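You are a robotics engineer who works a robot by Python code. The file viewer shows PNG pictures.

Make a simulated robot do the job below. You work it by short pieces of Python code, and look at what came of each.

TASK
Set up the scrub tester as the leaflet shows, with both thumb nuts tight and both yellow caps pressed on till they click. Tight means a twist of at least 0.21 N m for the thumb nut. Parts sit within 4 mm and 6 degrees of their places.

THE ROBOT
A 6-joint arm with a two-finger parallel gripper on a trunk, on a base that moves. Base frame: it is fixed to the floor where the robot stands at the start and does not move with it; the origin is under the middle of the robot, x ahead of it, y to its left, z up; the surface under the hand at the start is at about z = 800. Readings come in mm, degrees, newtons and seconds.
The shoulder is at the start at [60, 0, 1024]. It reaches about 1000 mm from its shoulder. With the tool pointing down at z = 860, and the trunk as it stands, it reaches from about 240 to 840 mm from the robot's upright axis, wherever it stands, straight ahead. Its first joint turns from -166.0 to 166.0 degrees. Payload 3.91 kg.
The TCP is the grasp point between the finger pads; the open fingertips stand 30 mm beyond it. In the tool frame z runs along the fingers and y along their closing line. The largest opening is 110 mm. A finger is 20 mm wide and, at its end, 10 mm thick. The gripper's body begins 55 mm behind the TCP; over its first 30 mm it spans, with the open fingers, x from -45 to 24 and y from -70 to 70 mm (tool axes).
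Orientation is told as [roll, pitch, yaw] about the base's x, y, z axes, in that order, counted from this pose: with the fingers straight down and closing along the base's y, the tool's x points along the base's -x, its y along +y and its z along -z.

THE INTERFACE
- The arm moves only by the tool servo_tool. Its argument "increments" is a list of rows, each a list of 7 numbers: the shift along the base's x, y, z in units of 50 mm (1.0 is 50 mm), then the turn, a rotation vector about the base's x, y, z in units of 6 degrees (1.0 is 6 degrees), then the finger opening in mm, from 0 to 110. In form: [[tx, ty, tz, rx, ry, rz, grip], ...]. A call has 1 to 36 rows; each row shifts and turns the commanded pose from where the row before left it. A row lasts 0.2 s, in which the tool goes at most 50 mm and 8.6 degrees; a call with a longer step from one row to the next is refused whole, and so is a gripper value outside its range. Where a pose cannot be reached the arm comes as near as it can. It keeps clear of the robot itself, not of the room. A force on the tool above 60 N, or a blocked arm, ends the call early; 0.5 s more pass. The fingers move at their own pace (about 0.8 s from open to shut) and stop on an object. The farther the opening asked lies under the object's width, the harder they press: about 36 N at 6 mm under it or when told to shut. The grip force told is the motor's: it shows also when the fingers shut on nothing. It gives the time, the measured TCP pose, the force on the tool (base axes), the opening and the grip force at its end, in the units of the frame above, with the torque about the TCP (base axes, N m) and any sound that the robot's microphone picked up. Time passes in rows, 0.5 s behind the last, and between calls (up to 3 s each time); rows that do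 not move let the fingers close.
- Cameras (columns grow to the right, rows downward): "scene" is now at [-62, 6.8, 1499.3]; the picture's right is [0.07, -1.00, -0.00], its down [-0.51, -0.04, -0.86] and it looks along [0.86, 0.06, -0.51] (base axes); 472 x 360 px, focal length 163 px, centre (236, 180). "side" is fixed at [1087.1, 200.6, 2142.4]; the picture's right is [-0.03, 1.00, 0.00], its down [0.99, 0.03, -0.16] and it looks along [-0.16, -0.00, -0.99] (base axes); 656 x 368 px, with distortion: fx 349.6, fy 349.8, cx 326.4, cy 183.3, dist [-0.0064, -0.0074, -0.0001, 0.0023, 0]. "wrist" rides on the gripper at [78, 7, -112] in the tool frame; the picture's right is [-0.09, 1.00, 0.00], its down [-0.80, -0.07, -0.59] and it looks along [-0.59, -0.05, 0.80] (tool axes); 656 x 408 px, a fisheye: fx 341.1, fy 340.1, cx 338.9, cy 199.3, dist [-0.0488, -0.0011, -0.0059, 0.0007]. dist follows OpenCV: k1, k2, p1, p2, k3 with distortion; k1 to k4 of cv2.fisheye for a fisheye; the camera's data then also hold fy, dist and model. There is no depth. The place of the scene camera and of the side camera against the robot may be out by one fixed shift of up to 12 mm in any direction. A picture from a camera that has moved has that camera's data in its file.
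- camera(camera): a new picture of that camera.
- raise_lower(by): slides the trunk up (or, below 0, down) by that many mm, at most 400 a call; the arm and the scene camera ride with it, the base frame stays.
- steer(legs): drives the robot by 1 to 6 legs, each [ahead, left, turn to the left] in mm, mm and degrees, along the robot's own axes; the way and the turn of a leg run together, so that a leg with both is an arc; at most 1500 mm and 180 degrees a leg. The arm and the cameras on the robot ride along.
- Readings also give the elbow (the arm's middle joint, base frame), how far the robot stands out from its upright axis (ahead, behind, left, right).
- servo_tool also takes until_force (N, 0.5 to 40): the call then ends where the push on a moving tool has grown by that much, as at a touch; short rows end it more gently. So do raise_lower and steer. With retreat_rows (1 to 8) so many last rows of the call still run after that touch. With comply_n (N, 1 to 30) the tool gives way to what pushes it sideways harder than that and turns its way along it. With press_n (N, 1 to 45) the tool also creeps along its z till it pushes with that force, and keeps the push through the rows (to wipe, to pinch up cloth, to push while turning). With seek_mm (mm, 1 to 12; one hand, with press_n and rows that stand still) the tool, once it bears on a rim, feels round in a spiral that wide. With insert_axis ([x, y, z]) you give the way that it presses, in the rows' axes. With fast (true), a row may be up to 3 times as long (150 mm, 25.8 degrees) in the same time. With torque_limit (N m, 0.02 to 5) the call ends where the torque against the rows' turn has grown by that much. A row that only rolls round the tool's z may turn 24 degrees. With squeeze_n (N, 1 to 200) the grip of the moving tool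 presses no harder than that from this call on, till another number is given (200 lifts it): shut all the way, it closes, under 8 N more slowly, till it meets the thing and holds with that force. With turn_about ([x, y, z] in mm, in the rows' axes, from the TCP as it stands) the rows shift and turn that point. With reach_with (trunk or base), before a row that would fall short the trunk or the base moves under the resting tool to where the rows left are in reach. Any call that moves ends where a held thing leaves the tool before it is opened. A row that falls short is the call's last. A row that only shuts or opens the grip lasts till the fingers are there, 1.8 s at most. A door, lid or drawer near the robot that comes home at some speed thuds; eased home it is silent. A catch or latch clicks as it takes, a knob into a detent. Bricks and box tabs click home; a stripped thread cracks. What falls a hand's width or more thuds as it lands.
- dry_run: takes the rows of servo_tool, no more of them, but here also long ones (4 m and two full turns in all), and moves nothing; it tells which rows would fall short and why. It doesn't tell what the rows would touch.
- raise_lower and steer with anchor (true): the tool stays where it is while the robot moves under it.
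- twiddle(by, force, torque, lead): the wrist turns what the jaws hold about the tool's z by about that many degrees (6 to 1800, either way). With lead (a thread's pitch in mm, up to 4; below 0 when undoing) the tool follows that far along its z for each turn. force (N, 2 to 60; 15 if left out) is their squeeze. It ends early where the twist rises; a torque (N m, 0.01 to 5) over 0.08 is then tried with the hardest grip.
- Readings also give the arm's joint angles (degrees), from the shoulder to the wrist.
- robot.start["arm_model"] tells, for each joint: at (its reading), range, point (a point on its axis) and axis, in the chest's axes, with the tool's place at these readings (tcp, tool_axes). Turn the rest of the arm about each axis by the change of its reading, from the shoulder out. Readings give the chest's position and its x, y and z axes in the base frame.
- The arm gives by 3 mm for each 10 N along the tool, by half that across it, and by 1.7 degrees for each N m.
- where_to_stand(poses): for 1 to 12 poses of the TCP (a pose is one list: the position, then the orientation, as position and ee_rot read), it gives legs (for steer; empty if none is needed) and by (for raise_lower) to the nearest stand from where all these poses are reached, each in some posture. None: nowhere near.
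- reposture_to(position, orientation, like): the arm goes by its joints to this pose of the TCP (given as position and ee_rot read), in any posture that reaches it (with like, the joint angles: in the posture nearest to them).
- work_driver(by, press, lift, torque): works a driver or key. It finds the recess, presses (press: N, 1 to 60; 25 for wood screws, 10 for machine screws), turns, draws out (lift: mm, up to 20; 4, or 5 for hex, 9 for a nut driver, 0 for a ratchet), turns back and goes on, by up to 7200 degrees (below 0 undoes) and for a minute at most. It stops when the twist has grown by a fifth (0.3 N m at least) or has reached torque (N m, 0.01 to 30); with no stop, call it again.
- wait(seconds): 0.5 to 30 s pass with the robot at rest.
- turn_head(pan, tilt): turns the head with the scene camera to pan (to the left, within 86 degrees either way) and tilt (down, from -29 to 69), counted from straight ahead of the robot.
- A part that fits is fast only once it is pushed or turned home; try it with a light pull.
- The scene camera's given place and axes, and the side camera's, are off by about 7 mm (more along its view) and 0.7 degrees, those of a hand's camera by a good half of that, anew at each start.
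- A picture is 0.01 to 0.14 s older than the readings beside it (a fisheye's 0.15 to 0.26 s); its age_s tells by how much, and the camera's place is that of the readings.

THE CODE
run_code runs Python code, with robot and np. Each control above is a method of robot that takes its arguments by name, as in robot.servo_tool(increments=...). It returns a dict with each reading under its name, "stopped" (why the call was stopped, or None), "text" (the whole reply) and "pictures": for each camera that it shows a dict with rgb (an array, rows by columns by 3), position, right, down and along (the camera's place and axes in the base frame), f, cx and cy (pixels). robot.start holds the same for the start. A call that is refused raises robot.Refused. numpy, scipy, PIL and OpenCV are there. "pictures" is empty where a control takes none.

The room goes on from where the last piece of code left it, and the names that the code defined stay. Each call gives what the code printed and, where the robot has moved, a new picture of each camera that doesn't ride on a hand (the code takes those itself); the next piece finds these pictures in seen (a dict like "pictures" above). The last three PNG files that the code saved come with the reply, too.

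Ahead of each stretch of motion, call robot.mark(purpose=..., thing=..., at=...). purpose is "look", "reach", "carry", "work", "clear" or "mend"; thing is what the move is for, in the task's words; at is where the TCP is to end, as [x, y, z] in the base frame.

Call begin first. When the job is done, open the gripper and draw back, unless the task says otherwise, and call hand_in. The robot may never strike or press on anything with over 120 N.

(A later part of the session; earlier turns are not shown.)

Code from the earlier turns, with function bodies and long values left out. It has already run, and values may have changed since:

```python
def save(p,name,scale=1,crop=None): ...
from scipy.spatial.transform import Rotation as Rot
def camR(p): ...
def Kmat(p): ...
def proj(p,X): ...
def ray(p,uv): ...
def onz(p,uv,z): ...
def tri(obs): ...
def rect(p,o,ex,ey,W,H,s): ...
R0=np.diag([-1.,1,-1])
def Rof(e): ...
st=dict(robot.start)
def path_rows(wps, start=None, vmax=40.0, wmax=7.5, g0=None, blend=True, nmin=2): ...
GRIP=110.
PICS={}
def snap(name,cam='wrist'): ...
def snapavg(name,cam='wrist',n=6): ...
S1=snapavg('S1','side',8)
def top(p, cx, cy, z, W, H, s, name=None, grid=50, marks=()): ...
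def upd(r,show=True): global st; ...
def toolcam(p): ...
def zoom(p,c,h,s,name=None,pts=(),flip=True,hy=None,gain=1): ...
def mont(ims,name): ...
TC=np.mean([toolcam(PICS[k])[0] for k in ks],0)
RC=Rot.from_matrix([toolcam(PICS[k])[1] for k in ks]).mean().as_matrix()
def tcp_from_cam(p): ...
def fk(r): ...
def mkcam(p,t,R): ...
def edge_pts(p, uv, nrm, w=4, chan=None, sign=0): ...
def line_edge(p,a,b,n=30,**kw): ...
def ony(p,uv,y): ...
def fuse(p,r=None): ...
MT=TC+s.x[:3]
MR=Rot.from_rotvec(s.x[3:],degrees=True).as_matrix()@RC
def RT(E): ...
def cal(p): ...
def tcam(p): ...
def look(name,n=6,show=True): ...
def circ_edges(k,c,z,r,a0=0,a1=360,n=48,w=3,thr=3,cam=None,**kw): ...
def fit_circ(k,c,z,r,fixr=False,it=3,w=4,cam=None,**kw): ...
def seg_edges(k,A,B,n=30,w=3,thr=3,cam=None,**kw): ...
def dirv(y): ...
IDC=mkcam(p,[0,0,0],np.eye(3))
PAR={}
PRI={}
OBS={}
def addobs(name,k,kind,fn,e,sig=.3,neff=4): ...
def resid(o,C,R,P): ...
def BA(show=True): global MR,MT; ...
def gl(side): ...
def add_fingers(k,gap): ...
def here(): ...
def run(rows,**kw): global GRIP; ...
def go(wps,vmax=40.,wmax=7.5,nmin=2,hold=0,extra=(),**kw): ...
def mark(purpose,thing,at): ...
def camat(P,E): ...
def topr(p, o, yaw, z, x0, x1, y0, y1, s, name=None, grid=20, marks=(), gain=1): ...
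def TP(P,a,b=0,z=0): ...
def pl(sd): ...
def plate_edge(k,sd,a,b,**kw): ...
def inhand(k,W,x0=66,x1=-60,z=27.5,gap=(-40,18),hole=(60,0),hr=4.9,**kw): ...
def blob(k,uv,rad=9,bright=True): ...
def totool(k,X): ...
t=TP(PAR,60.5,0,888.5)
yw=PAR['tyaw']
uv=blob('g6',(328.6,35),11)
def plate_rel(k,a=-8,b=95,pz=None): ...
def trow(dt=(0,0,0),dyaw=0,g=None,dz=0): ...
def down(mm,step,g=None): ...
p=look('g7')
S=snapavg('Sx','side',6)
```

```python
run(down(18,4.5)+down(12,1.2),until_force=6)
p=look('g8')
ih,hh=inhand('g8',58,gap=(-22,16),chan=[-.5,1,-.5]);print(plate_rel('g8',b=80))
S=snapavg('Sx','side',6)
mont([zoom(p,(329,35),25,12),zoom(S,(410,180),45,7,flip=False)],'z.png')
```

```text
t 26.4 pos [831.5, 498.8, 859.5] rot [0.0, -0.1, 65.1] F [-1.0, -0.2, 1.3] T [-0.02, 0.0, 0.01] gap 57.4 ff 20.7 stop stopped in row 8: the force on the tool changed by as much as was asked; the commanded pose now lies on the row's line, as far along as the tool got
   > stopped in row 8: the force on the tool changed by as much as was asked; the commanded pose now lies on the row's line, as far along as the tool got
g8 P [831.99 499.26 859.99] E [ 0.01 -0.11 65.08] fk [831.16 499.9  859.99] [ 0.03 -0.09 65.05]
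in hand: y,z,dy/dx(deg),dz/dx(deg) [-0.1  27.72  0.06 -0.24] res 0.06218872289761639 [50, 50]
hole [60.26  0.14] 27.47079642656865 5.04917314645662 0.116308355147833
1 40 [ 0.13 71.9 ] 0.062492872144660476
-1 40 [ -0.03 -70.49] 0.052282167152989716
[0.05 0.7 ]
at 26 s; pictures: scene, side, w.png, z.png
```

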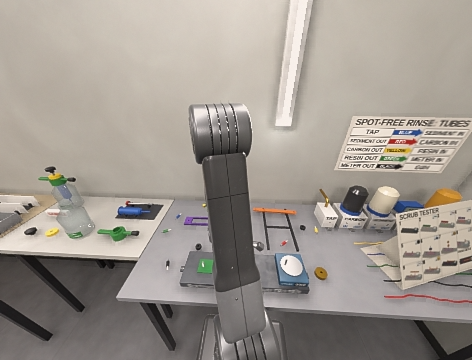

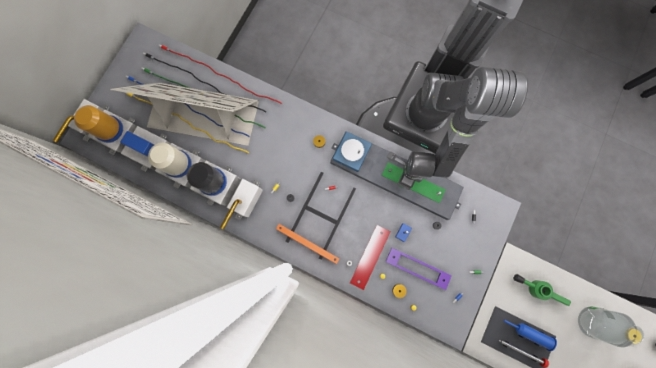

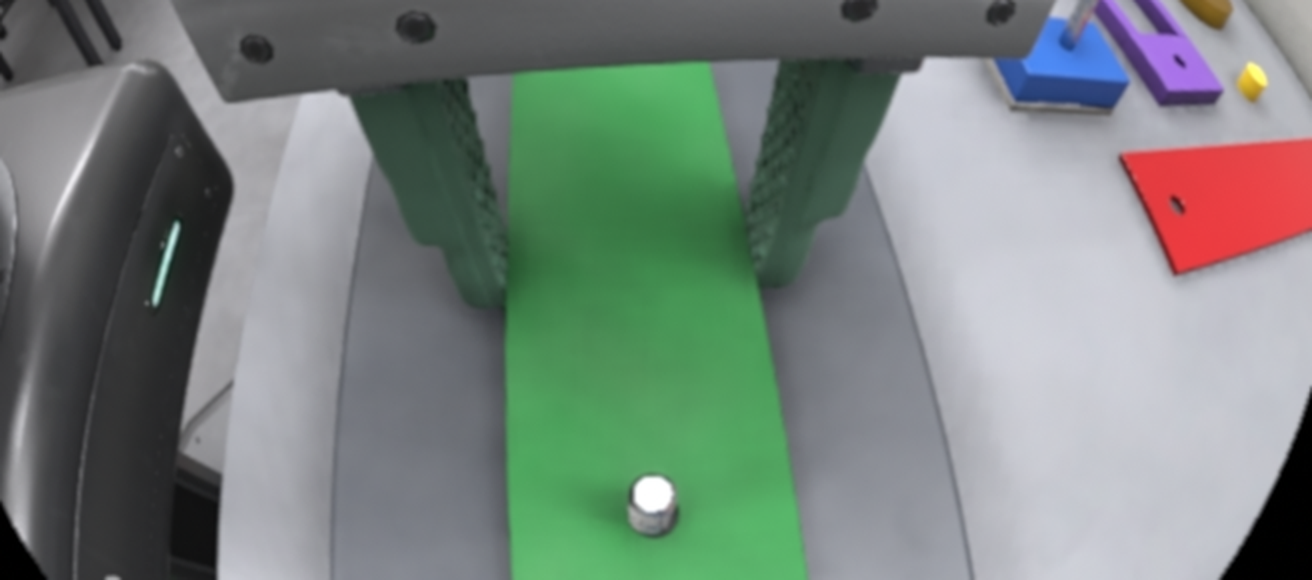

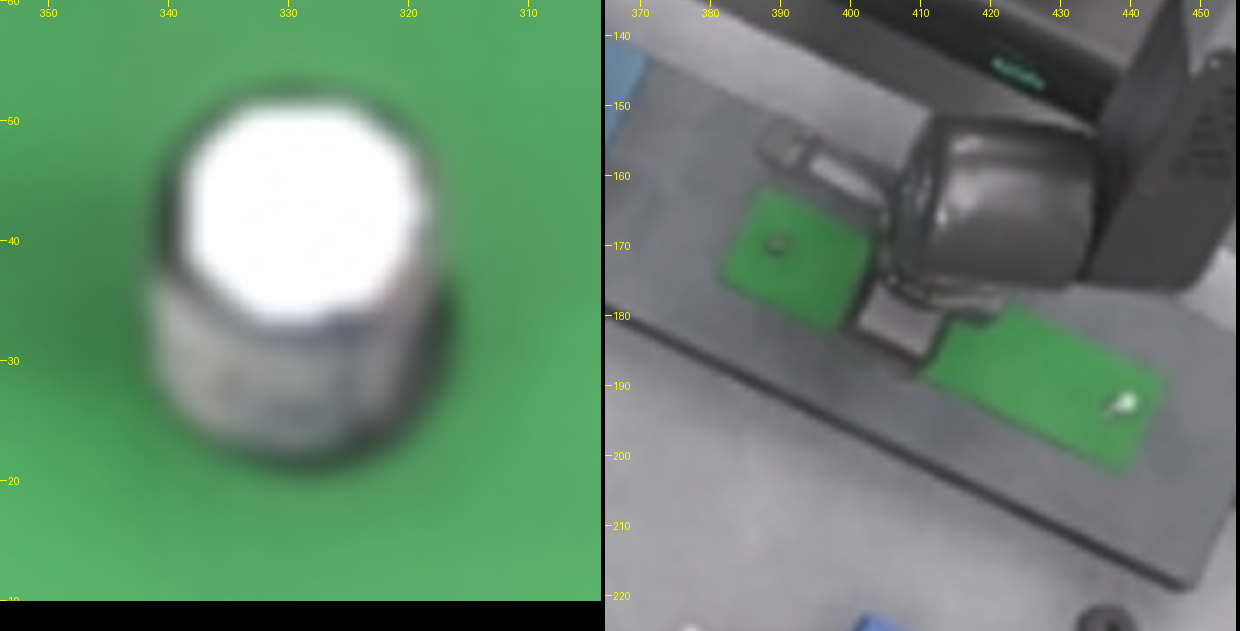

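```python
import inspect
def clean_line(e,tol=.5):
    r=ray(IDC,e);best=None;rng=np.random.default_rng(0)
    for i in range(60):
        a,b=rng.choice(len(e),2,replace=False);n=np.cross(r[a],r[b]);n/=np.linalg.norm(n);m=abs(r@n)*341<tol
        if best is None or m.sum()>best.sum():best=m
    return e[best]
def plate_edge(k,sd,a,b,**kw):
    e=clean_line(seg_edges(k,TP(PAR,a,sd*PAR['tw'],PAR['tpz']),TP(PAR,b,sd*PAR['tw'],PAR['tpz']),40,w=6,chan=[.33,.33,.33],sign=-sd,**kw))
    addobs('pl%d_%d'%(sd,a),k,'line',lambda P:(TP(P,0,sd*P['tw'],P['tpz']-1),dirv(P['tyaw'])[0]),e,sig=.6);return e
for k in ['g5','g6','g7','g8']:
    for sd in (1,-1): plate_edge(k,sd,-8,82)
for a in [('g4',1,-20,265),('g4',-1,125,165),('g0',-1,-40,160)]: print(len(plate_edge(*a)))
for k,uv in [('g6',(331.5,29)),('g7',(330,33)),('g8',(329,42))]: addobs('s1t',k,'pt',lambda P:TP(P,0,0,P['tsz']),blob(k,uv,12),sig=.4)
PRI.update(tpz=(829.6,.6),tsz=(858.8,1))
PSIG=np.array([.5,.5,.5,.08,.08,.08])
def BA(show=True,views=None):
    global MT,MR
    names=list(PAR);views=sorted({o[0] for o in OBS.values()}-{'tool'});n0=6+len(names);ol=list(OBS.values())
    class Rec(dict):
        def __getitem__(s,k): s.used.add(k);return dict.__getitem__(s,k)
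    def unpack(x):
        P=dict(zip(names,x[6:n0]));mt=TC+x[:3];mr=Rot.from_rotvec(x[3:6],degrees=True).as_matrix()@RC
        cams={'tool':(mt,mr)};v=x[n0:].reshape(-1,6)
        Rs=Rot.from_euler('xyz',np.array([PICS[k]['E'] for k in views])+v[:,3:],degrees=True).as_matrix()@R0
        for i,k in enumerate(views): cams[k]=(PICS[k]['P']+v[i,:3]+Rs[i]@mt,Rs[i]@mr)
        return P,cams,v
    x=np.r_[MT-TC,Rot.from_matrix(MR@RC.T).as_rotvec(degrees=True),[PAR[k] for k in names],np.zeros(6*len(views))]
    dep=[[] for _ in x]
    for j,o in enumerate(ol):
        Rr=Rec(PAR);Rr.used=set();o[2](Rr)
        idx=list(range(6))+[6+names.index(k) for k in Rr.used]+([] if o[0]=='tool' else list(range(n0+6*views.index(o[0]),n0+6*views.index(o[0])+6)))
        for i in idx:dep[i].append(j)
    m0=np.r_[np.zeros(6),[PRI.get(k,(PAR[k],0))[0] for k in names],np.zeros(6*len(views))]
    s0=np.r_[[3]*3,[.35]*3,[PRI.get(k,(0,100))[1] for k in names],np.tile(PSIG,len(views))]
    for it in range(6):
        P,cams,v=unpack(x);rs=[resid(o,*cams[o[0]],P) for o in ol];off=np.r_[0,np.cumsum([len(r) for r in rs])]
        ws=[o[4]/np.sqrt(1+(np.linalg.norm(r*o[4])/4)**2)**.5 for o,r in zip(ol,rs)]
        J=np.zeros((off[-1],len(x)))
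        for i in range(len(x)):
            if not dep[i]:continue
            y=x.copy();y[i]+=1e-4;P2,c2,_=unpack(y)
            for j in dep[i]:J[off[j]:off[j+1],i]=(resid(ol[j],*c2[ol[j][0]],P2)-rs[j])/1e-4*ws[j]
        rr=np.concatenate([r*w_ for r,w_ in zip(rs,ws)]);H=J.T@J+np.diag(1/s0**2)
        dx=-np.linalg.solve(H,J.T@rr+(x-m0)/s0**2);x+=dx
        if abs(dx).max()<.01:break
    P,cams,v=unpack(x);PAR.update(P);MT,MR=cams['tool'];sd=np.sqrt(np.diag(np.linalg.inv(H)))
    for i,k in enumerate(views): PICS[k]['Pb']=PICS[k]['P']+v[i,:3];PICS[k]['Eb']=PICS[k]['E']+v[i,3:]
    print('mount',x[:6],'sd',sd[:6])
    print('  '.join('%s=%.2f(%.2f)'%(k,P[k],sd[6+i]) for i,k in enumerate(names) if show is True or k.startswith(tuple(show))))
    rr={k:np.sqrt(np.mean(resid(o,*cams[o[0]],P)**2)) for k,o in OBS.items()}
    print('rms',{k:round(float(a),2) for k,a in rr.items() if a>.6},'med',round(np.median(list(rr.values())),2),'pose corr max',abs(v).max(0))
BA()
mont([topr(cal(k),[1040,418],-25,802,-40,240,-50,50,3) for k in ('g0','g5','g8')],'z.png')
```

```text
40
40
40
mount [ 2.44 -0.61  1.53  0.19 -0.61 -0.2 ] sd [0.46 0.29 0.58 0.08 0.11 0.09]
gx=565.83(0.48)  gy=62.61(0.37)  gyaw=-14.74(0.10)  gz=802.62(0.66)  gw=29.07(0.13)  gr=4.95(0.05)  w1x=689.46(0.87)  w1y=170.37(0.56)  w1z=815.47(1.00)  fx=0.12(0.28)  fz=29.48(0.45)  fw=9.65(0.15)  fg=0.76(0.18)  tx=805.59(0.34)  ty=444.25(0.37)  tyaw=65.11(0.14)  tL=199.95(0.46)  tsz=858.36(0.67)  tpz=829.11(0.51)  tw=69.45(0.27)  gL=200.09(0.46)
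rms {('pl1_-20', 'g4'): 0.61} med 0.17 pose corr max [1.05 0.96 1.36 0.02 0.03 0.03]
at 26 s; pictures: z.png
```

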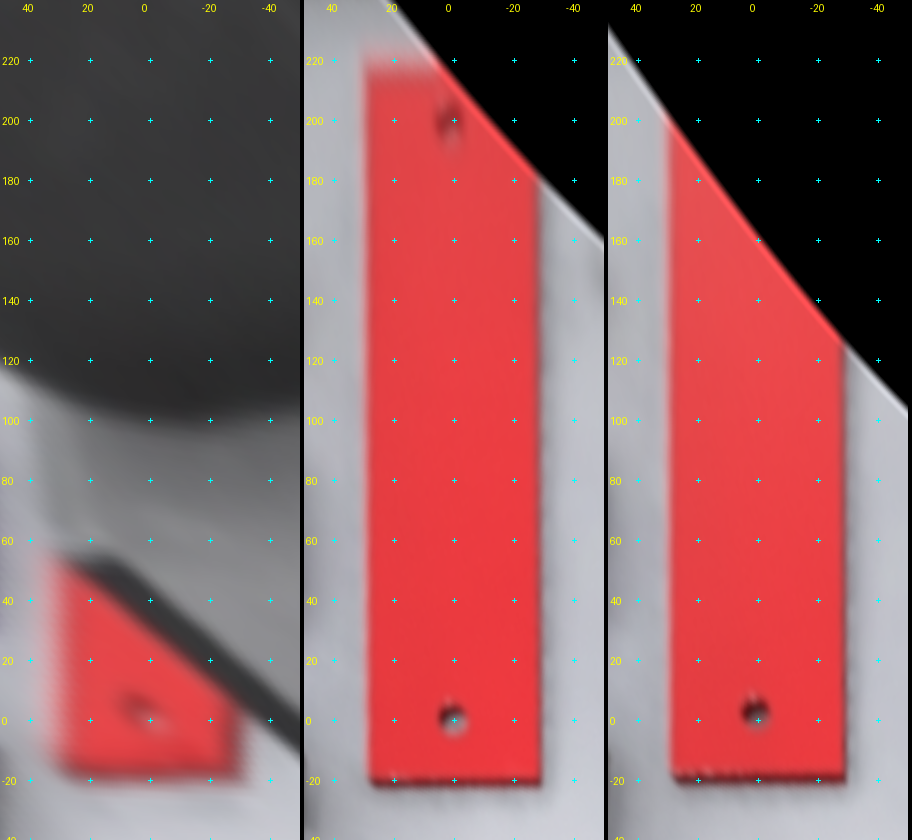

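```python
P,E=here()
mark('clear','green strip',P+[0,0,40])
run([[0,0,0.004,0,0,0,68],[0,0,0,0,0,0,68]])
g=np.array([1040,418.3,0])+60*dirv(-24.7)[0]
mark('reach','red strip',[g[0],g[1],830])
go([(P+[0,0,45],[0,0,63],70),([g[0]-60,g[1]+15,912],[0,0,-12],72),([g[0],g[1],880],[0,0,-24.7],72),([g[0],g[1],848],[0,0,-24.7],72)])
p=look('r1')
topr(cal(p),[1040,418.3],-24.7,802.5,-30,140,-110,110,4,'z.png')
```

```text
t 27.3 pos [831.9, 498.3, 860.8] rot [0.1, -0.1, 65.1] F [0.0, -0.5, 0.9] T [0.0, -0.01, 0.02] gap 68.2 ff 0.0 stop None
t 31.2 pos [1094.5, 394.0, 847.9] rot [-0.5, 0.1, -24.5] F [1.0, 0.4, -0.1] T [-0.04, -0.04, -0.01] gap 71.4 ff 0.0 stop None
r1 P [1094.85  394.24  848.37] E [ -0.49   0.06 -24.47] fk [1093.39  394.83  848.07] [ -0.58  -0.06 -24.53]
at 31 s; pictures: scene, side, w.png, z.png
```

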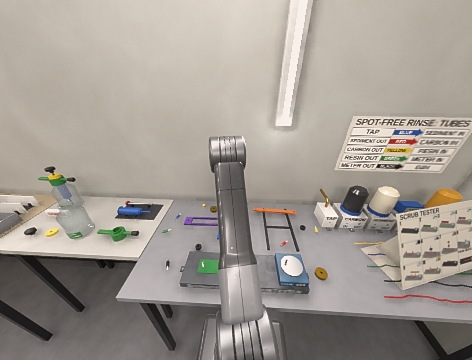

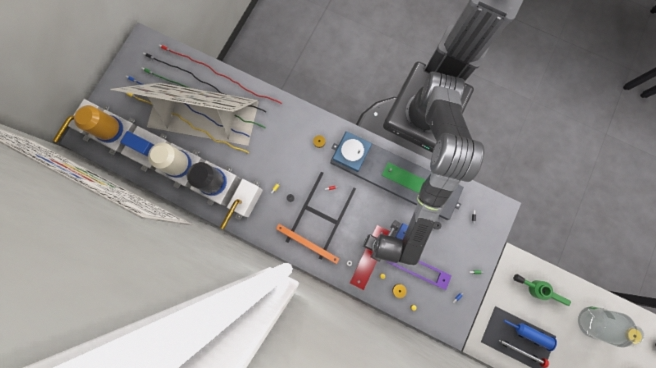

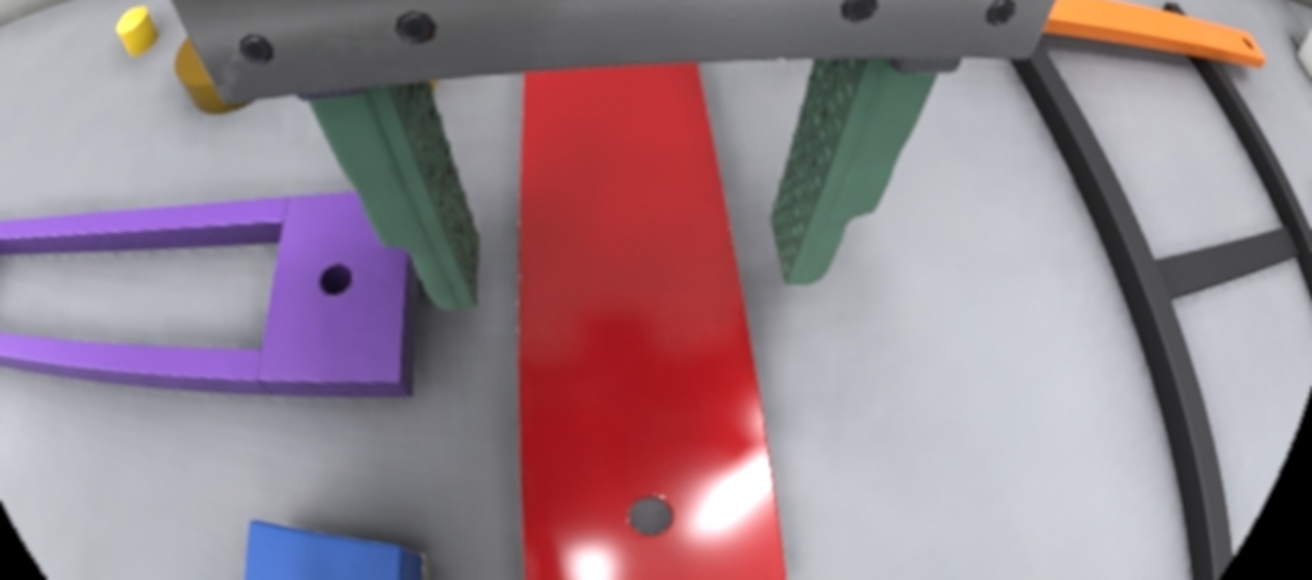

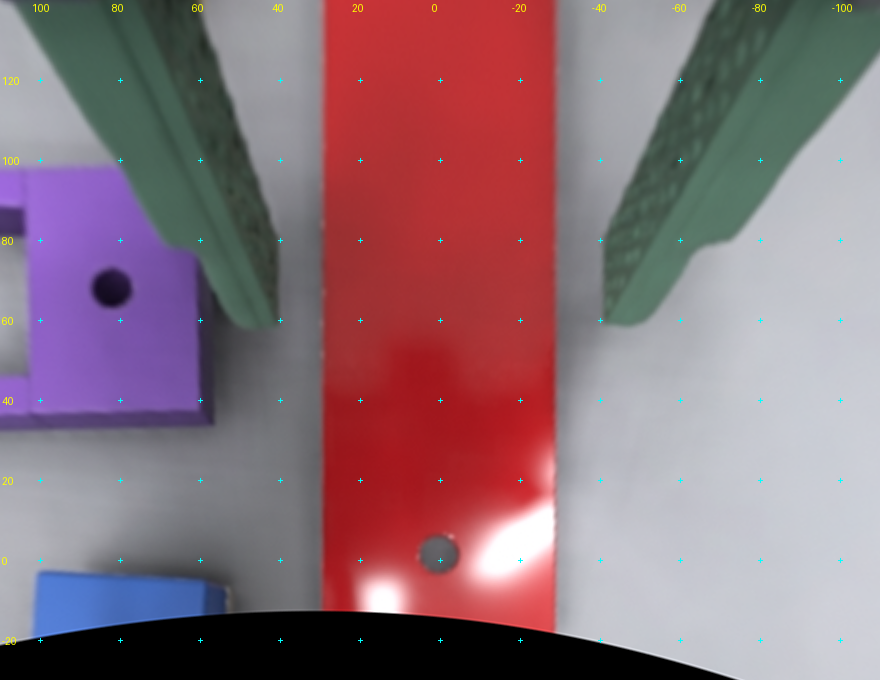

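```python
c,r_,e,m=fit_circ('r1',[1041.5,418],802.5,4.9);print(c,r_,m)
d,n=dirv(-24.7);h=np.r_[c,802.5];ys=[]
for sd in (1,-1):
    X=onz(cal('r1'),clean_line(seg_edges('r1',h+30*d+sd*29*n,h+135*d+sd*29*n,40)),802.5)-h;ys.append(np.polyfit(X@d,X@n,1)*[57.3,1])
print(ys);yw=-24.7+np.mean(ys,0)[0]
g=h+60*dirv(yw)[0]
go([([g[0],g[1],832.5],[0,0,yw],66)],vmax=5,extra=down(7,1,66),until_force=3)
p=look('r2',show=False)
if st['stopped'] and p['P'][2]<831.5:
    run([[0,0,0.008,0,0,0,62],[0,0,0,0,0,0,0]],squeeze_n=28)
    p=look('r3')
    ih,hh=inhand('r3',58,gap=(-22,16),chan=[1,-.5,-.5])
```

```text
[1041.44  417.86] 4.875988936280634 0.12084014094071316
[array([-0.16, 29.24]), array([ -0.05, -28.86])]
t 33.8 pos [1094.2, 392.1, 829.6] rot [-0.1, 0.2, -25.1] F [0.3, -1.1, -0.4] T [0.05, -0.01, -0.01] gap 66.0 ff 0.0 stop stopped in row 10: the force on the tool changed by as much as was asked; the commanded pose now lies on the row's line, as far along as the tool got
   > stopped in row 10: the force on the tool changed by as much as was asked; the commanded pose now lies on the row's line, as far along as the tool got
r2 P [1094.42  392.31  829.95] E [ -0.1    0.15 -25.01] fk [1093.29  393.56  829.99] [ -0.17   0.23 -25.01]
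t 35.0 pos [1094.0, 391.6, 829.7] rot [0.2, 0.1, -25.0] F [0.1, -0.4, -0.1] T [0.0, -0.04, -0.06] gap 57.6 ff 24.4 stop None
r3 P [1094.6   392.    829.81] E [  0.16   0.11 -25.03] fk [1093.68  393.31  830.64] [  0.09   0.08 -25.01]
in hand: y,z,dy/dx(deg),dz/dx(deg) [-0.07 27.37 -0.29 -0.26] res 0.10985612862347385 [50, 50]
hole [59.56 -0.16] 27.102574313587628 4.644551083082298 0.04365663194893843
at 35 s; pictures: scene, side, w.png
```

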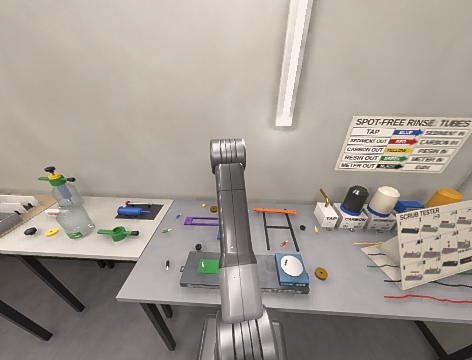

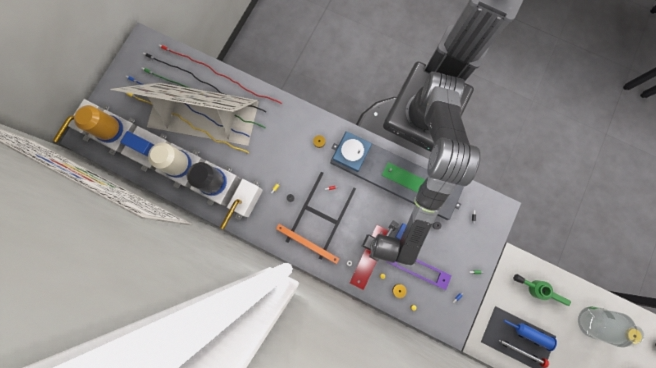

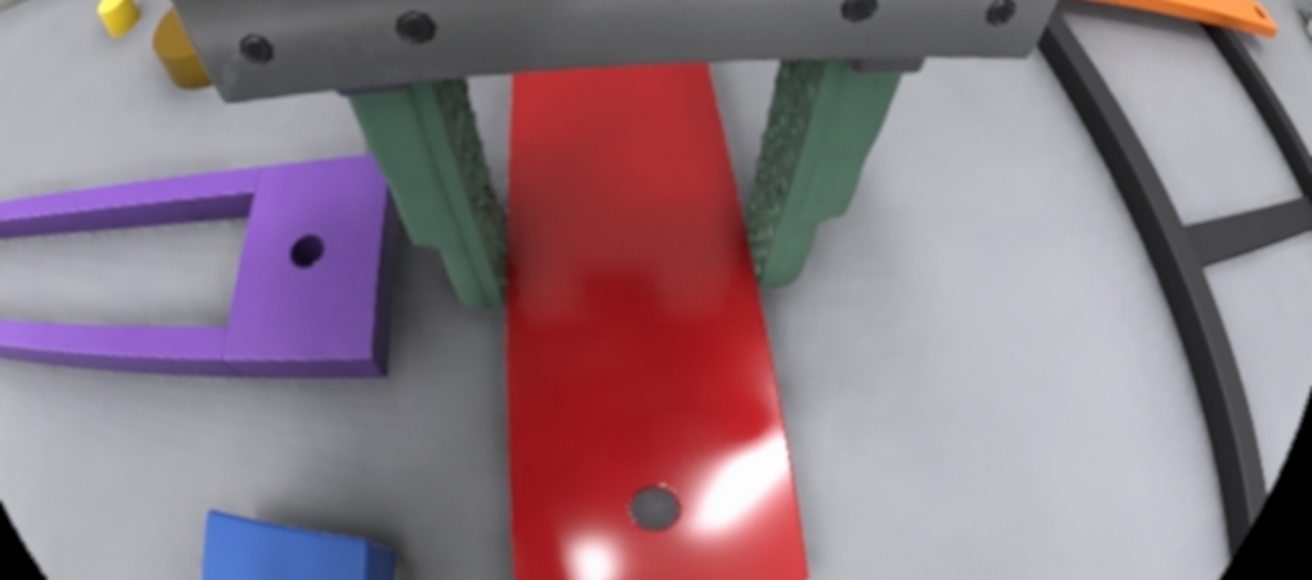

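```python
P,E=here();t=TP(PAR,59.5,0,893);yw=PAR['tyaw']
mark('carry','red strip',[t[0],t[1],862])
go([(P+[-3,1,60],[0,0,-24],0),([1030,412,925],[0,0,-8],0),(t+[8,-3,28],[0,0,yw-1],0),(t,[0,0,yw],0)],vmax=32)
p=look('r4')
ih,hh=inhand('r4',58,gap=(-22,16),chan=[1,-.5,-.5])
def plate_rel(k,a=-8,b=82):
    out=[]
    for sd in (1,-1):
        e=clean_line(seg_edges(k,TP(PAR,a,sd*PAR['tw'],PAR['tpz']),TP(PAR,b,sd*PAR['tw'],PAR['tpz']),40,w=6,chan=[.33,.33,.33],sign=-sd))
        T=totool(k,onz(cal(k),e,PAR['tpz']-1));c=np.polyfit(T[:,0],T[:,1],1);out.append(c*[57.3,1])
    print('plate',out,np.mean(out,0));return np.mean(out,0)
plate_rel('r4');plate_rel('g7');plate_rel('g8');inhand('g7',58,gap=(-22,16),chan=[-.5,1,-.5])
uv=blob('r4',proj(tcam('r4'),hh),11);print(uv,onz(tcam('r4'),uv,p['P'][2]-PAR['tsz']))
S=snapavg('Sx','side',6)
mont([zoom(p,(329,35),25,12,pts=uv),zoom(S,(410,180),45,7,flip=False)],'z.png')
```

```text
t 38.8 pos [830.6, 497.4, 895.7] rot [-0.2, 0.0, 64.8] F [0.2, 0.5, -2.1] T [-0.06, 0.03, 0.02] gap 57.6 ff 24.6 stop None
r4 P [830.78 497.67 894.91] E [-0.18 -0.   64.77] fk [830.39 496.45 894.81] [-0.13  0.06 64.81]
in hand: y,z,dy/dx(deg),dz/dx(deg) [-0.03 27.04 -0.2  -0.25] res 0.09385528744682758 [50, 50]
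hole [60.   -0.64] 26.772588320298063 4.952369331253942 0.08976271887338472
plate [array([-0.06, 69.85]), array([ -0.2, -68.9])] [-0.13  0.47]
plate [array([ 0.21, 70.03]), array([  0.05, -68.77])] [0.13 0.63]
plate [array([ 0.11, 70.47]), array([ -0.02, -68.47])] [0.05 1.  ]
in hand: y,z,dy/dx(deg),dz/dx(deg) [-0.04 26.54  0.06 -0.35] res 0.0805507791450088 [50, 50]
hole [61.12 -0.01] 26.182841266686417 4.756024278586937 0.08892175364563348
[330.14  30.7 ] [60.02  0.35 36.56]
at 39 s; pictures: scene, side, w.png, z.png
```

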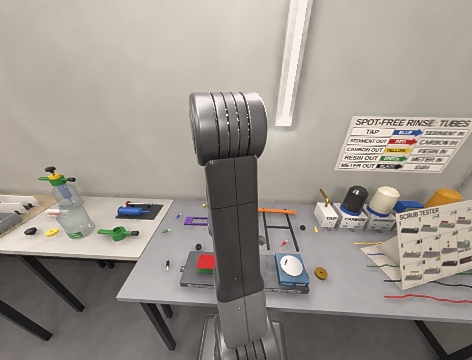

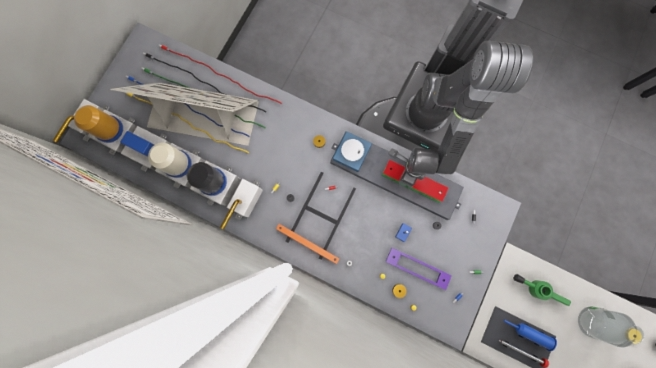

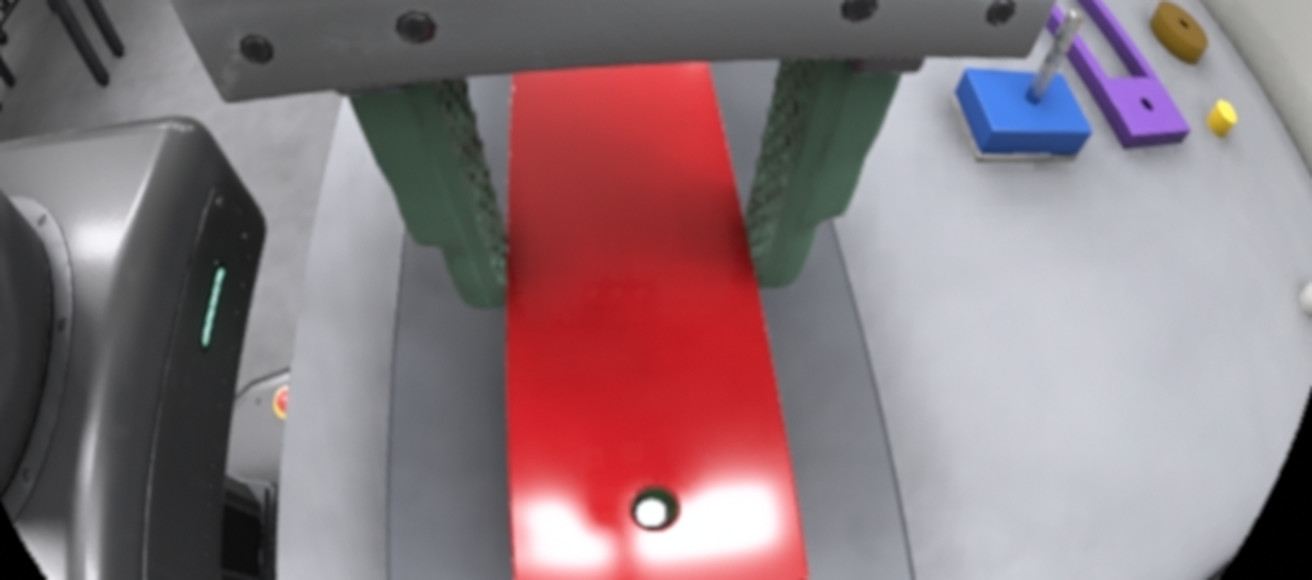

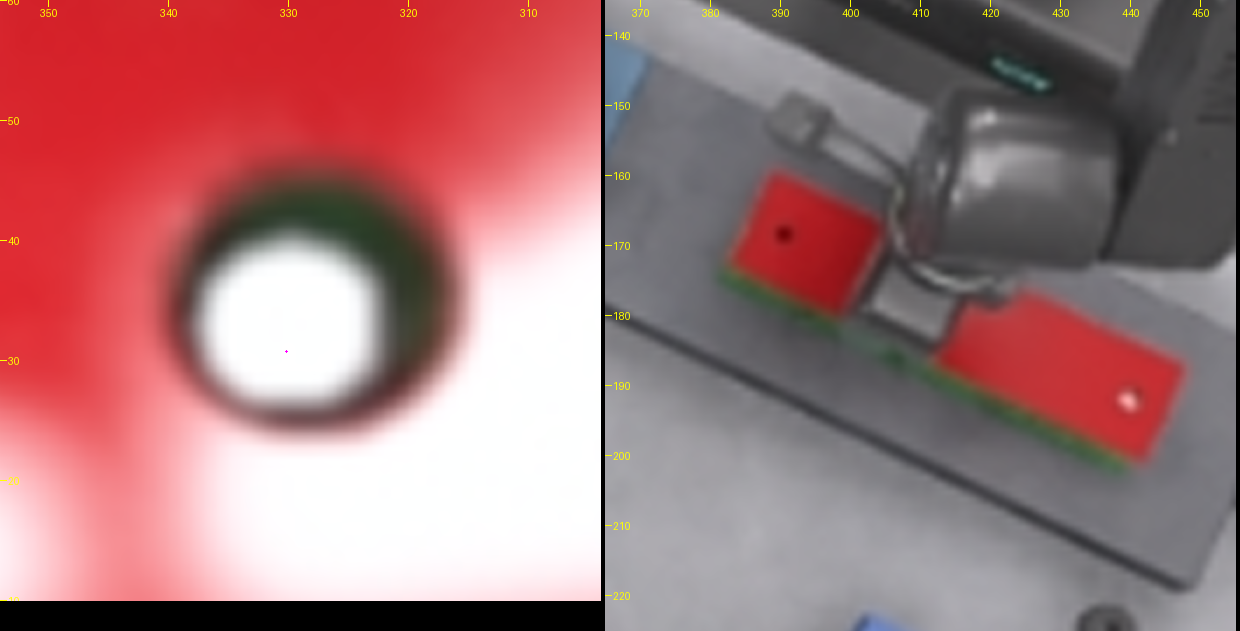

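```python
run([trow((-.6,.4,0),0.03,dz=-2.5)]+down(12,1.7),until_force=7)
p=look('r5',show=False)
ih,hh=inhand('r5',58,gap=(-22,16),chan=[1,-.5,-.5]);plate_rel('r5')
if not st['stopped'] and abs(ih[3]+.25)<.6:
    run(down(14,4.6)+down(8,1.2),until_force=6)
p=look('r6')
ih,hh=inhand('r6',58,gap=(-22,16),chan=[1,-.5,-.5])
S=snapavg('Sx','side',6)
mont([zoom(p,(329,35),25,12),zoom(S,(410,180),45,7,flip=False)],'z.png')
```

```text
t 40.9 pos [829.3, 499.0, 879.8] rot [-0.2, 0.0, 64.8] F [0.6, 0.1, -1.6] T [-0.04, -0.01, -0.03] gap 57.6 ff 24.8 stop None
r5 P [829.92 499.17 879.89] E [-0.11  0.01 64.79] fk [829.9  497.91 879.28] [-0.03  0.09 64.81]
in hand: y,z,dy/dx(deg),dz/dx(deg) [-0.03 26.89 -0.22 -0.15] res 0.10790118305435996 [50, 50]
hole [59.76 -0.59] 26.73634844099075 5.183513675038364 0.07977307766253716
plate [array([-0.18, 68.51]), array([ -0.33, -69.94])] [-0.25 -0.72]
t 43.2 pos [829.3, 499.1, 863.7] rot [-0.3, 0.0, 64.8] F [1.8, -0.4, -2.0] T [-0.09, 0.0, 0.02] gap 57.6 ff 24.4 stop stopped in row 9: the force on the tool changed by as much as was asked; the commanded pose now lies on the row's line, as far along as the tool got
   > stopped in row 9: the force on the tool changed by as much as was asked; the commanded pose now lies on the row's line, as far along as the tool got
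r6 P [829.84 499.59 863.74] E [-0.24  0.01 64.85] fk [829.76 499.21 864.09] [-0.22  0.05 64.8 ]
in hand: y,z,dy/dx(deg),dz/dx(deg) [-0.03 26.98 -0.24 -0.25] res 0.07820273872052735 [50, 50]
hole [58.5  -1.54] 26.721421018832203 6.011954129072058 0.20873195812322676
at 43 s; pictures: scene, side, w.png, z.png
```

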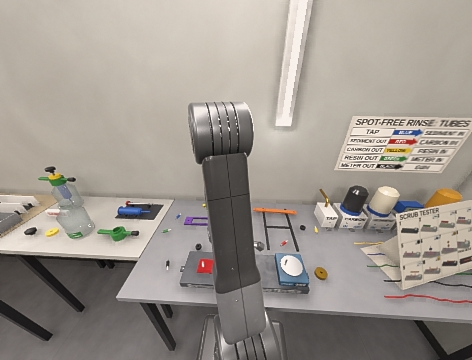

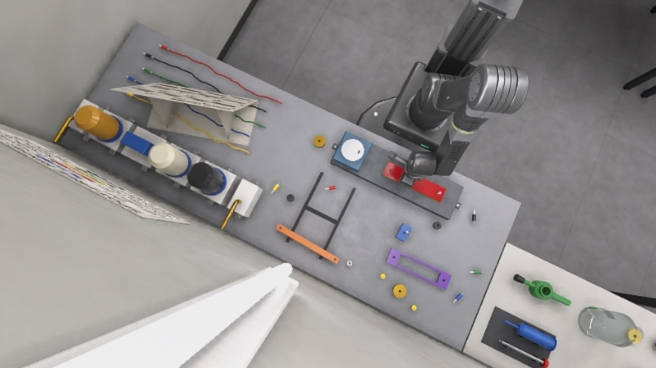

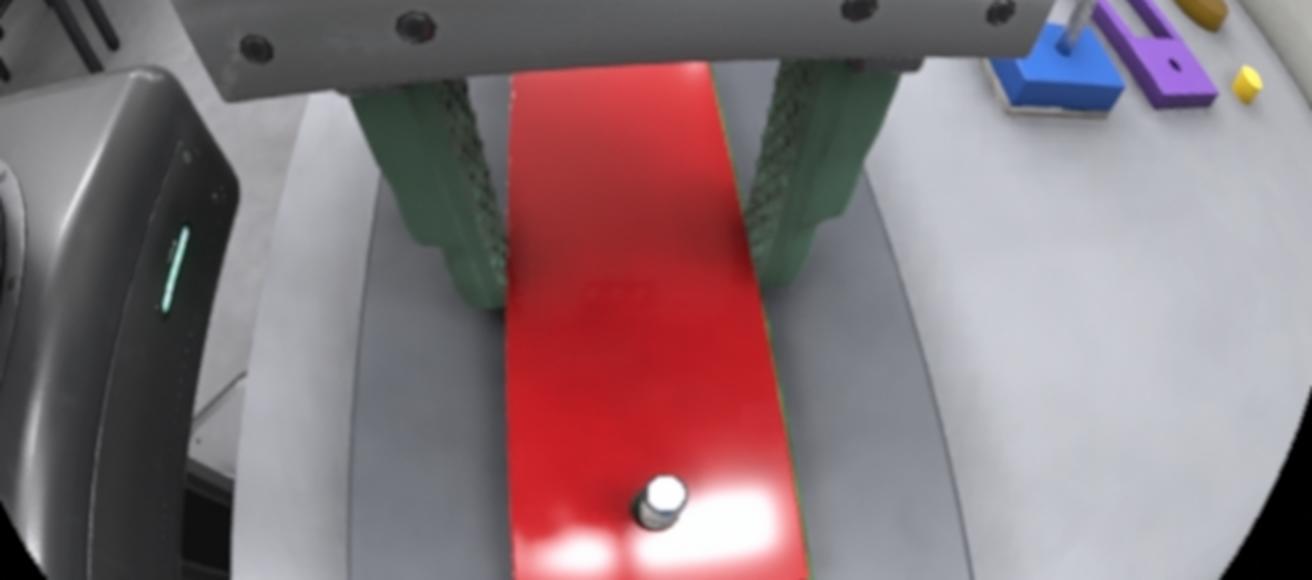

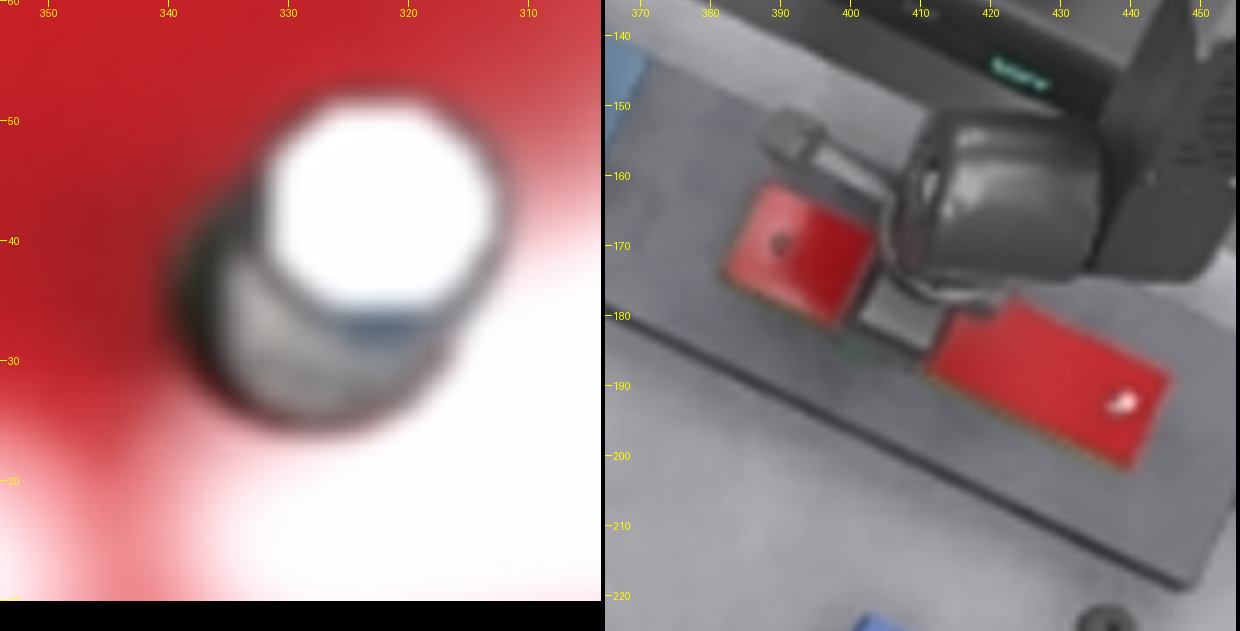

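```python
def W2(x,y): return np.array([655-((x+.5)/2-.5),289-((y+.5)/2-.5)])
X,res=tri([(cal('r1'),W2(335,279)),(cal('r3'),W2(306,251)),(cal('r4'),W2(1147,103)),(cal('r6'),W2(1175,65)),(cal('g8'),W2(1180,61))]);print(X,res)
mont([topr(cal(k),X,66.5,X[2],-40,240,-50,50,3.4) for k in ('r1','r3','r4','g0')],'z.png')
```

```text
[1129.43  462.12  811.29] [array([-1.4, -0.2]), array([0. , 0.8]), array([0.2, 0.2]), array([-0. ,  0.1]), array([0.3, 0.3])]
at 43 s; pictures: z.png
```

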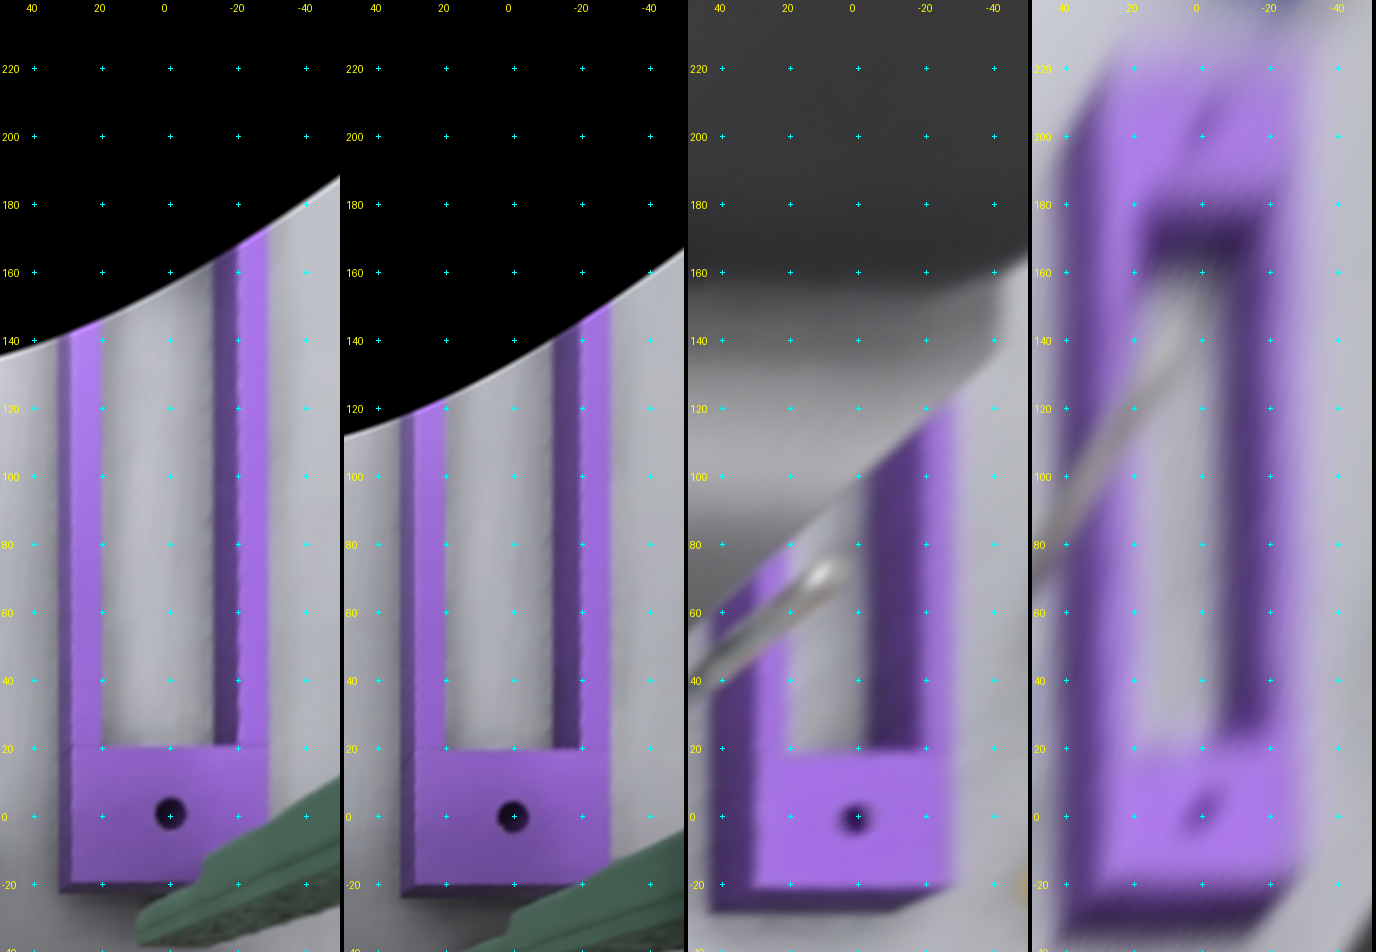

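```python
FH=X.copy()
Xp,res=tri([(cal('g0'),(655-31,407-127.5)),(cal('r4'),W2(1074,14)),(cal('g5'),W2(1078,14)),(mkcam(S1,S1['position']+[-6.5,9.5,0],camR(S1)),(240+668/4-.4,80+608/4-.4))]);print('sled pin top',Xp,res)
assert Xp[2]<885
P,E=here()
mark('clear','red strip',P+[0,0,40])
run([[0,0,-0.01,0,0,0,70],[0,0,0,0,0,0,70]])
g=FH+60*dirv(66.5)[0]
mark('reach','purple frame',[g[0],g[1],832])
go([(P+[3,0,45],[0,0,65],72),([950,505,945],[0,0,65.5],72),([g[0]-45,g[1]-2,945],[0,0,66.5],72),([g[0],g[1],900],[0,0,66.5],72),([g[0],g[1],852],[0,0,66.5],72)])
p=look('f1')
topr(cal(p),FH,66.5,811.6,-30,140,-130,130,4,'z.png')
```

```text
sled pin top [1038.45  498.71  868.66] [array([1.2, 0.6]), array([ 0.3, -2.4]), array([-0.7, -1.9]), array([0.1, 0.2])]
t 44.5 pos [829.8, 498.8, 864.2] rot [-0.2, 0.1, 64.8] F [-0.2, 0.3, 0.4] T [0.02, 0.01, 0.02] gap 69.7 ff 0.1 stop None
t 48.0 pos [1154.4, 516.9, 850.7] rot [0.4, -0.1, 66.3] F [0.1, 0.0, 0.3] T [0.04, -0.01, 0.01] gap 72.5 ff 0.0 stop None
f1 P [1154.59  516.51  850.48] E [ 0.29 -0.08 66.35] fk [1154.2   517.71  851.31] [ 0.32 -0.06 66.34]
at 48 s; pictures: scene, side, w.png, z.png
```

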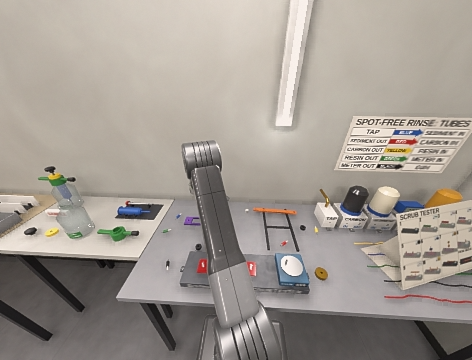

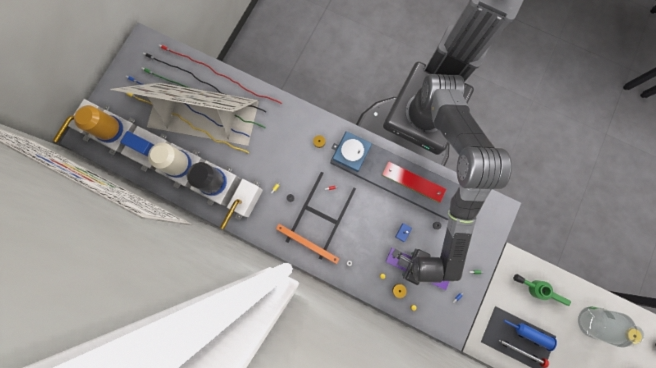

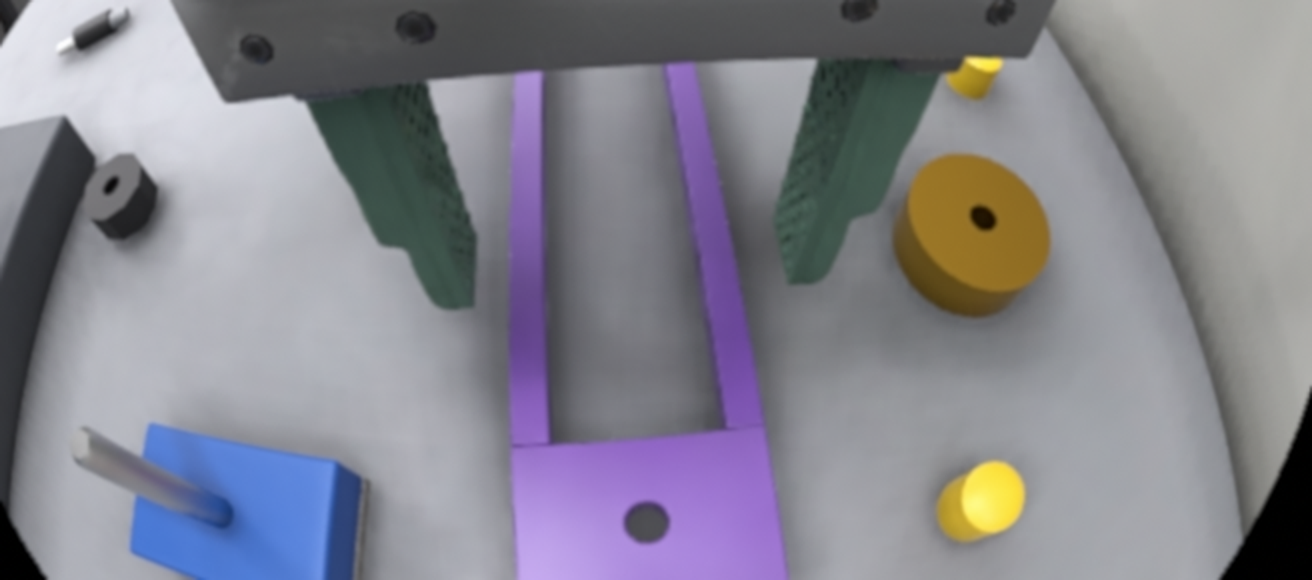

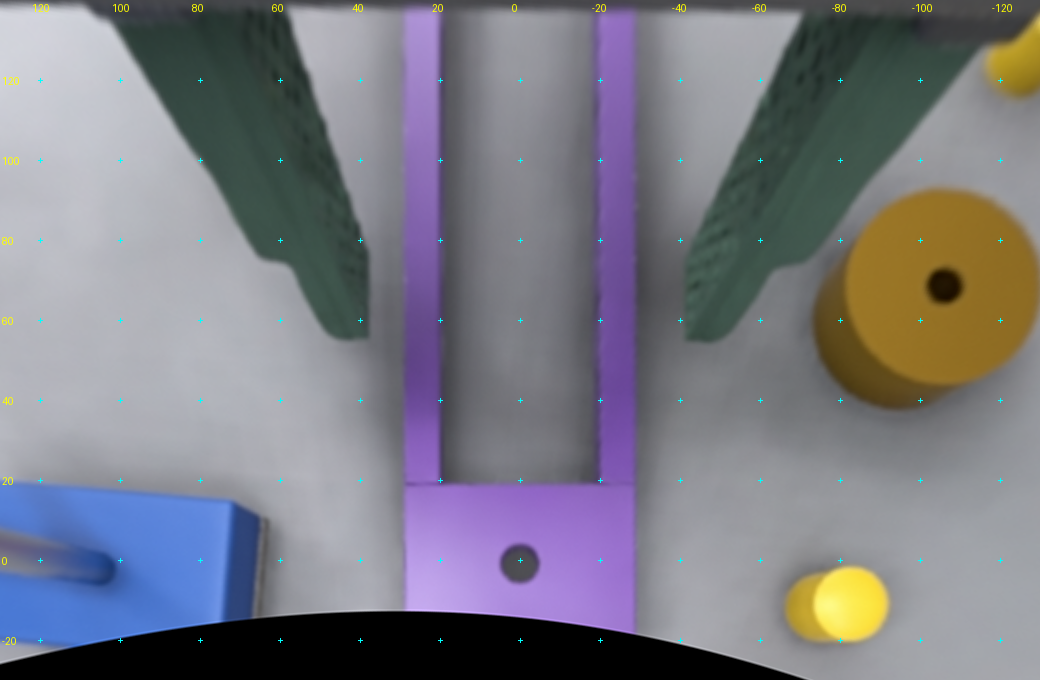

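```python
g=FH+59.3*dirv(66.5)[0]
go([([g[0],g[1],832.5],[0,0,66.45],66)],vmax=9)
p=look('f2',show=False)
run([[0,0,0,0,0,0,0]],squeeze_n=45)
p=look('f3',show=False)
ih,hh=inhand('f3',58,z=20.5,x1=-50,gap=(-24,18),chan=[.5,-1,.5])
assert abs(st['finger_gap']-57.5)<2
P,E=here();t=TP(PAR,hh[0],0,896);yw=PAR['tyaw']
mark('carry','purple frame',[t[0],t[1],868])
go([(P+[0,0,70],[0,0,66.4],0),(P+[-30,-1,118],[0,0,66.3],0),([950,505,950],[0,0,65.6],0),(t+[6,0,28],[0,0,yw],0),(t,[0,0,yw],0)],vmax=32)
p=look('f4')
ih,hh=inhand('f4',58,z=20.5,x1=-50,gap=(-24,18),chan=[.5,-1,.5]);plate_rel('f4')
S=snapavg('Sx','side',6)
mont([zoom(p,(329,35),25,12),zoom(S,(410,180),45,7,flip=False)],'z.png')
```

```text
t 49.3 pos [1151.9, 517.8, 832.5] rot [0.0, 0.0, 66.8] F [0.4, -0.2, -0.8] T [0.02, 0.01, -0.02] gap 66.3 ff 0.0 stop None
f2 P [1152.29  518.06  832.73] E [ 0.    0.02 66.84] fk [1152.1   517.86  832.76] [ 0.05  0.08 66.92]
t 50.4 pos [1151.7, 517.9, 832.6] rot [0.1, 0.0, 66.8] F [-1.1, 0.1, 0.5] T [-0.16, 0.01, -0.05] gap 57.6 ff 36.4 stop None
   > mean force: [-0.14, -0.39, 0.25]
f3 P [1151.97  517.79  832.32] E [ 0.11  0.02 66.8 ] fk [1152.5   517.74  833.21] [ 0.05  0.08 66.82]
in hand: y,z,dy/dx(deg),dz/dx(deg) [ 0.01 21.18  0.33  0.14] res 0.10650067432846813 [50, 50]
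hole [59.07  0.29] 21.330508849928574 4.639854853458228 0.006678711455633923
t 54.8 pos [830.7, 495.8, 897.2] rot [0.0, 0.0, 65.3] F [-0.1, 0.5, -2.0] T [-0.07, 0.0, 0.0] gap 57.6 ff 35.8 stop None
f4 P [831.08 495.93 897.15] E [ 0.    0.07 65.34] fk [829.34 497.68 895.45] [ 0.04  0.18 65.29]
in hand: y,z,dy/dx(deg),dz/dx(deg) [-0.02 20.98  0.37 -0.1 ] res 0.09919774844202497 [50, 50]
hole [59.07  0.41] 20.875273191093584 4.557393302627831 0.05923881771492967
plate [array([ 0.35, 71.14]), array([  0.22, -69.3 ])] [0.28 0.92]
at 55 s; pictures: scene, side, w.png, z.png
```

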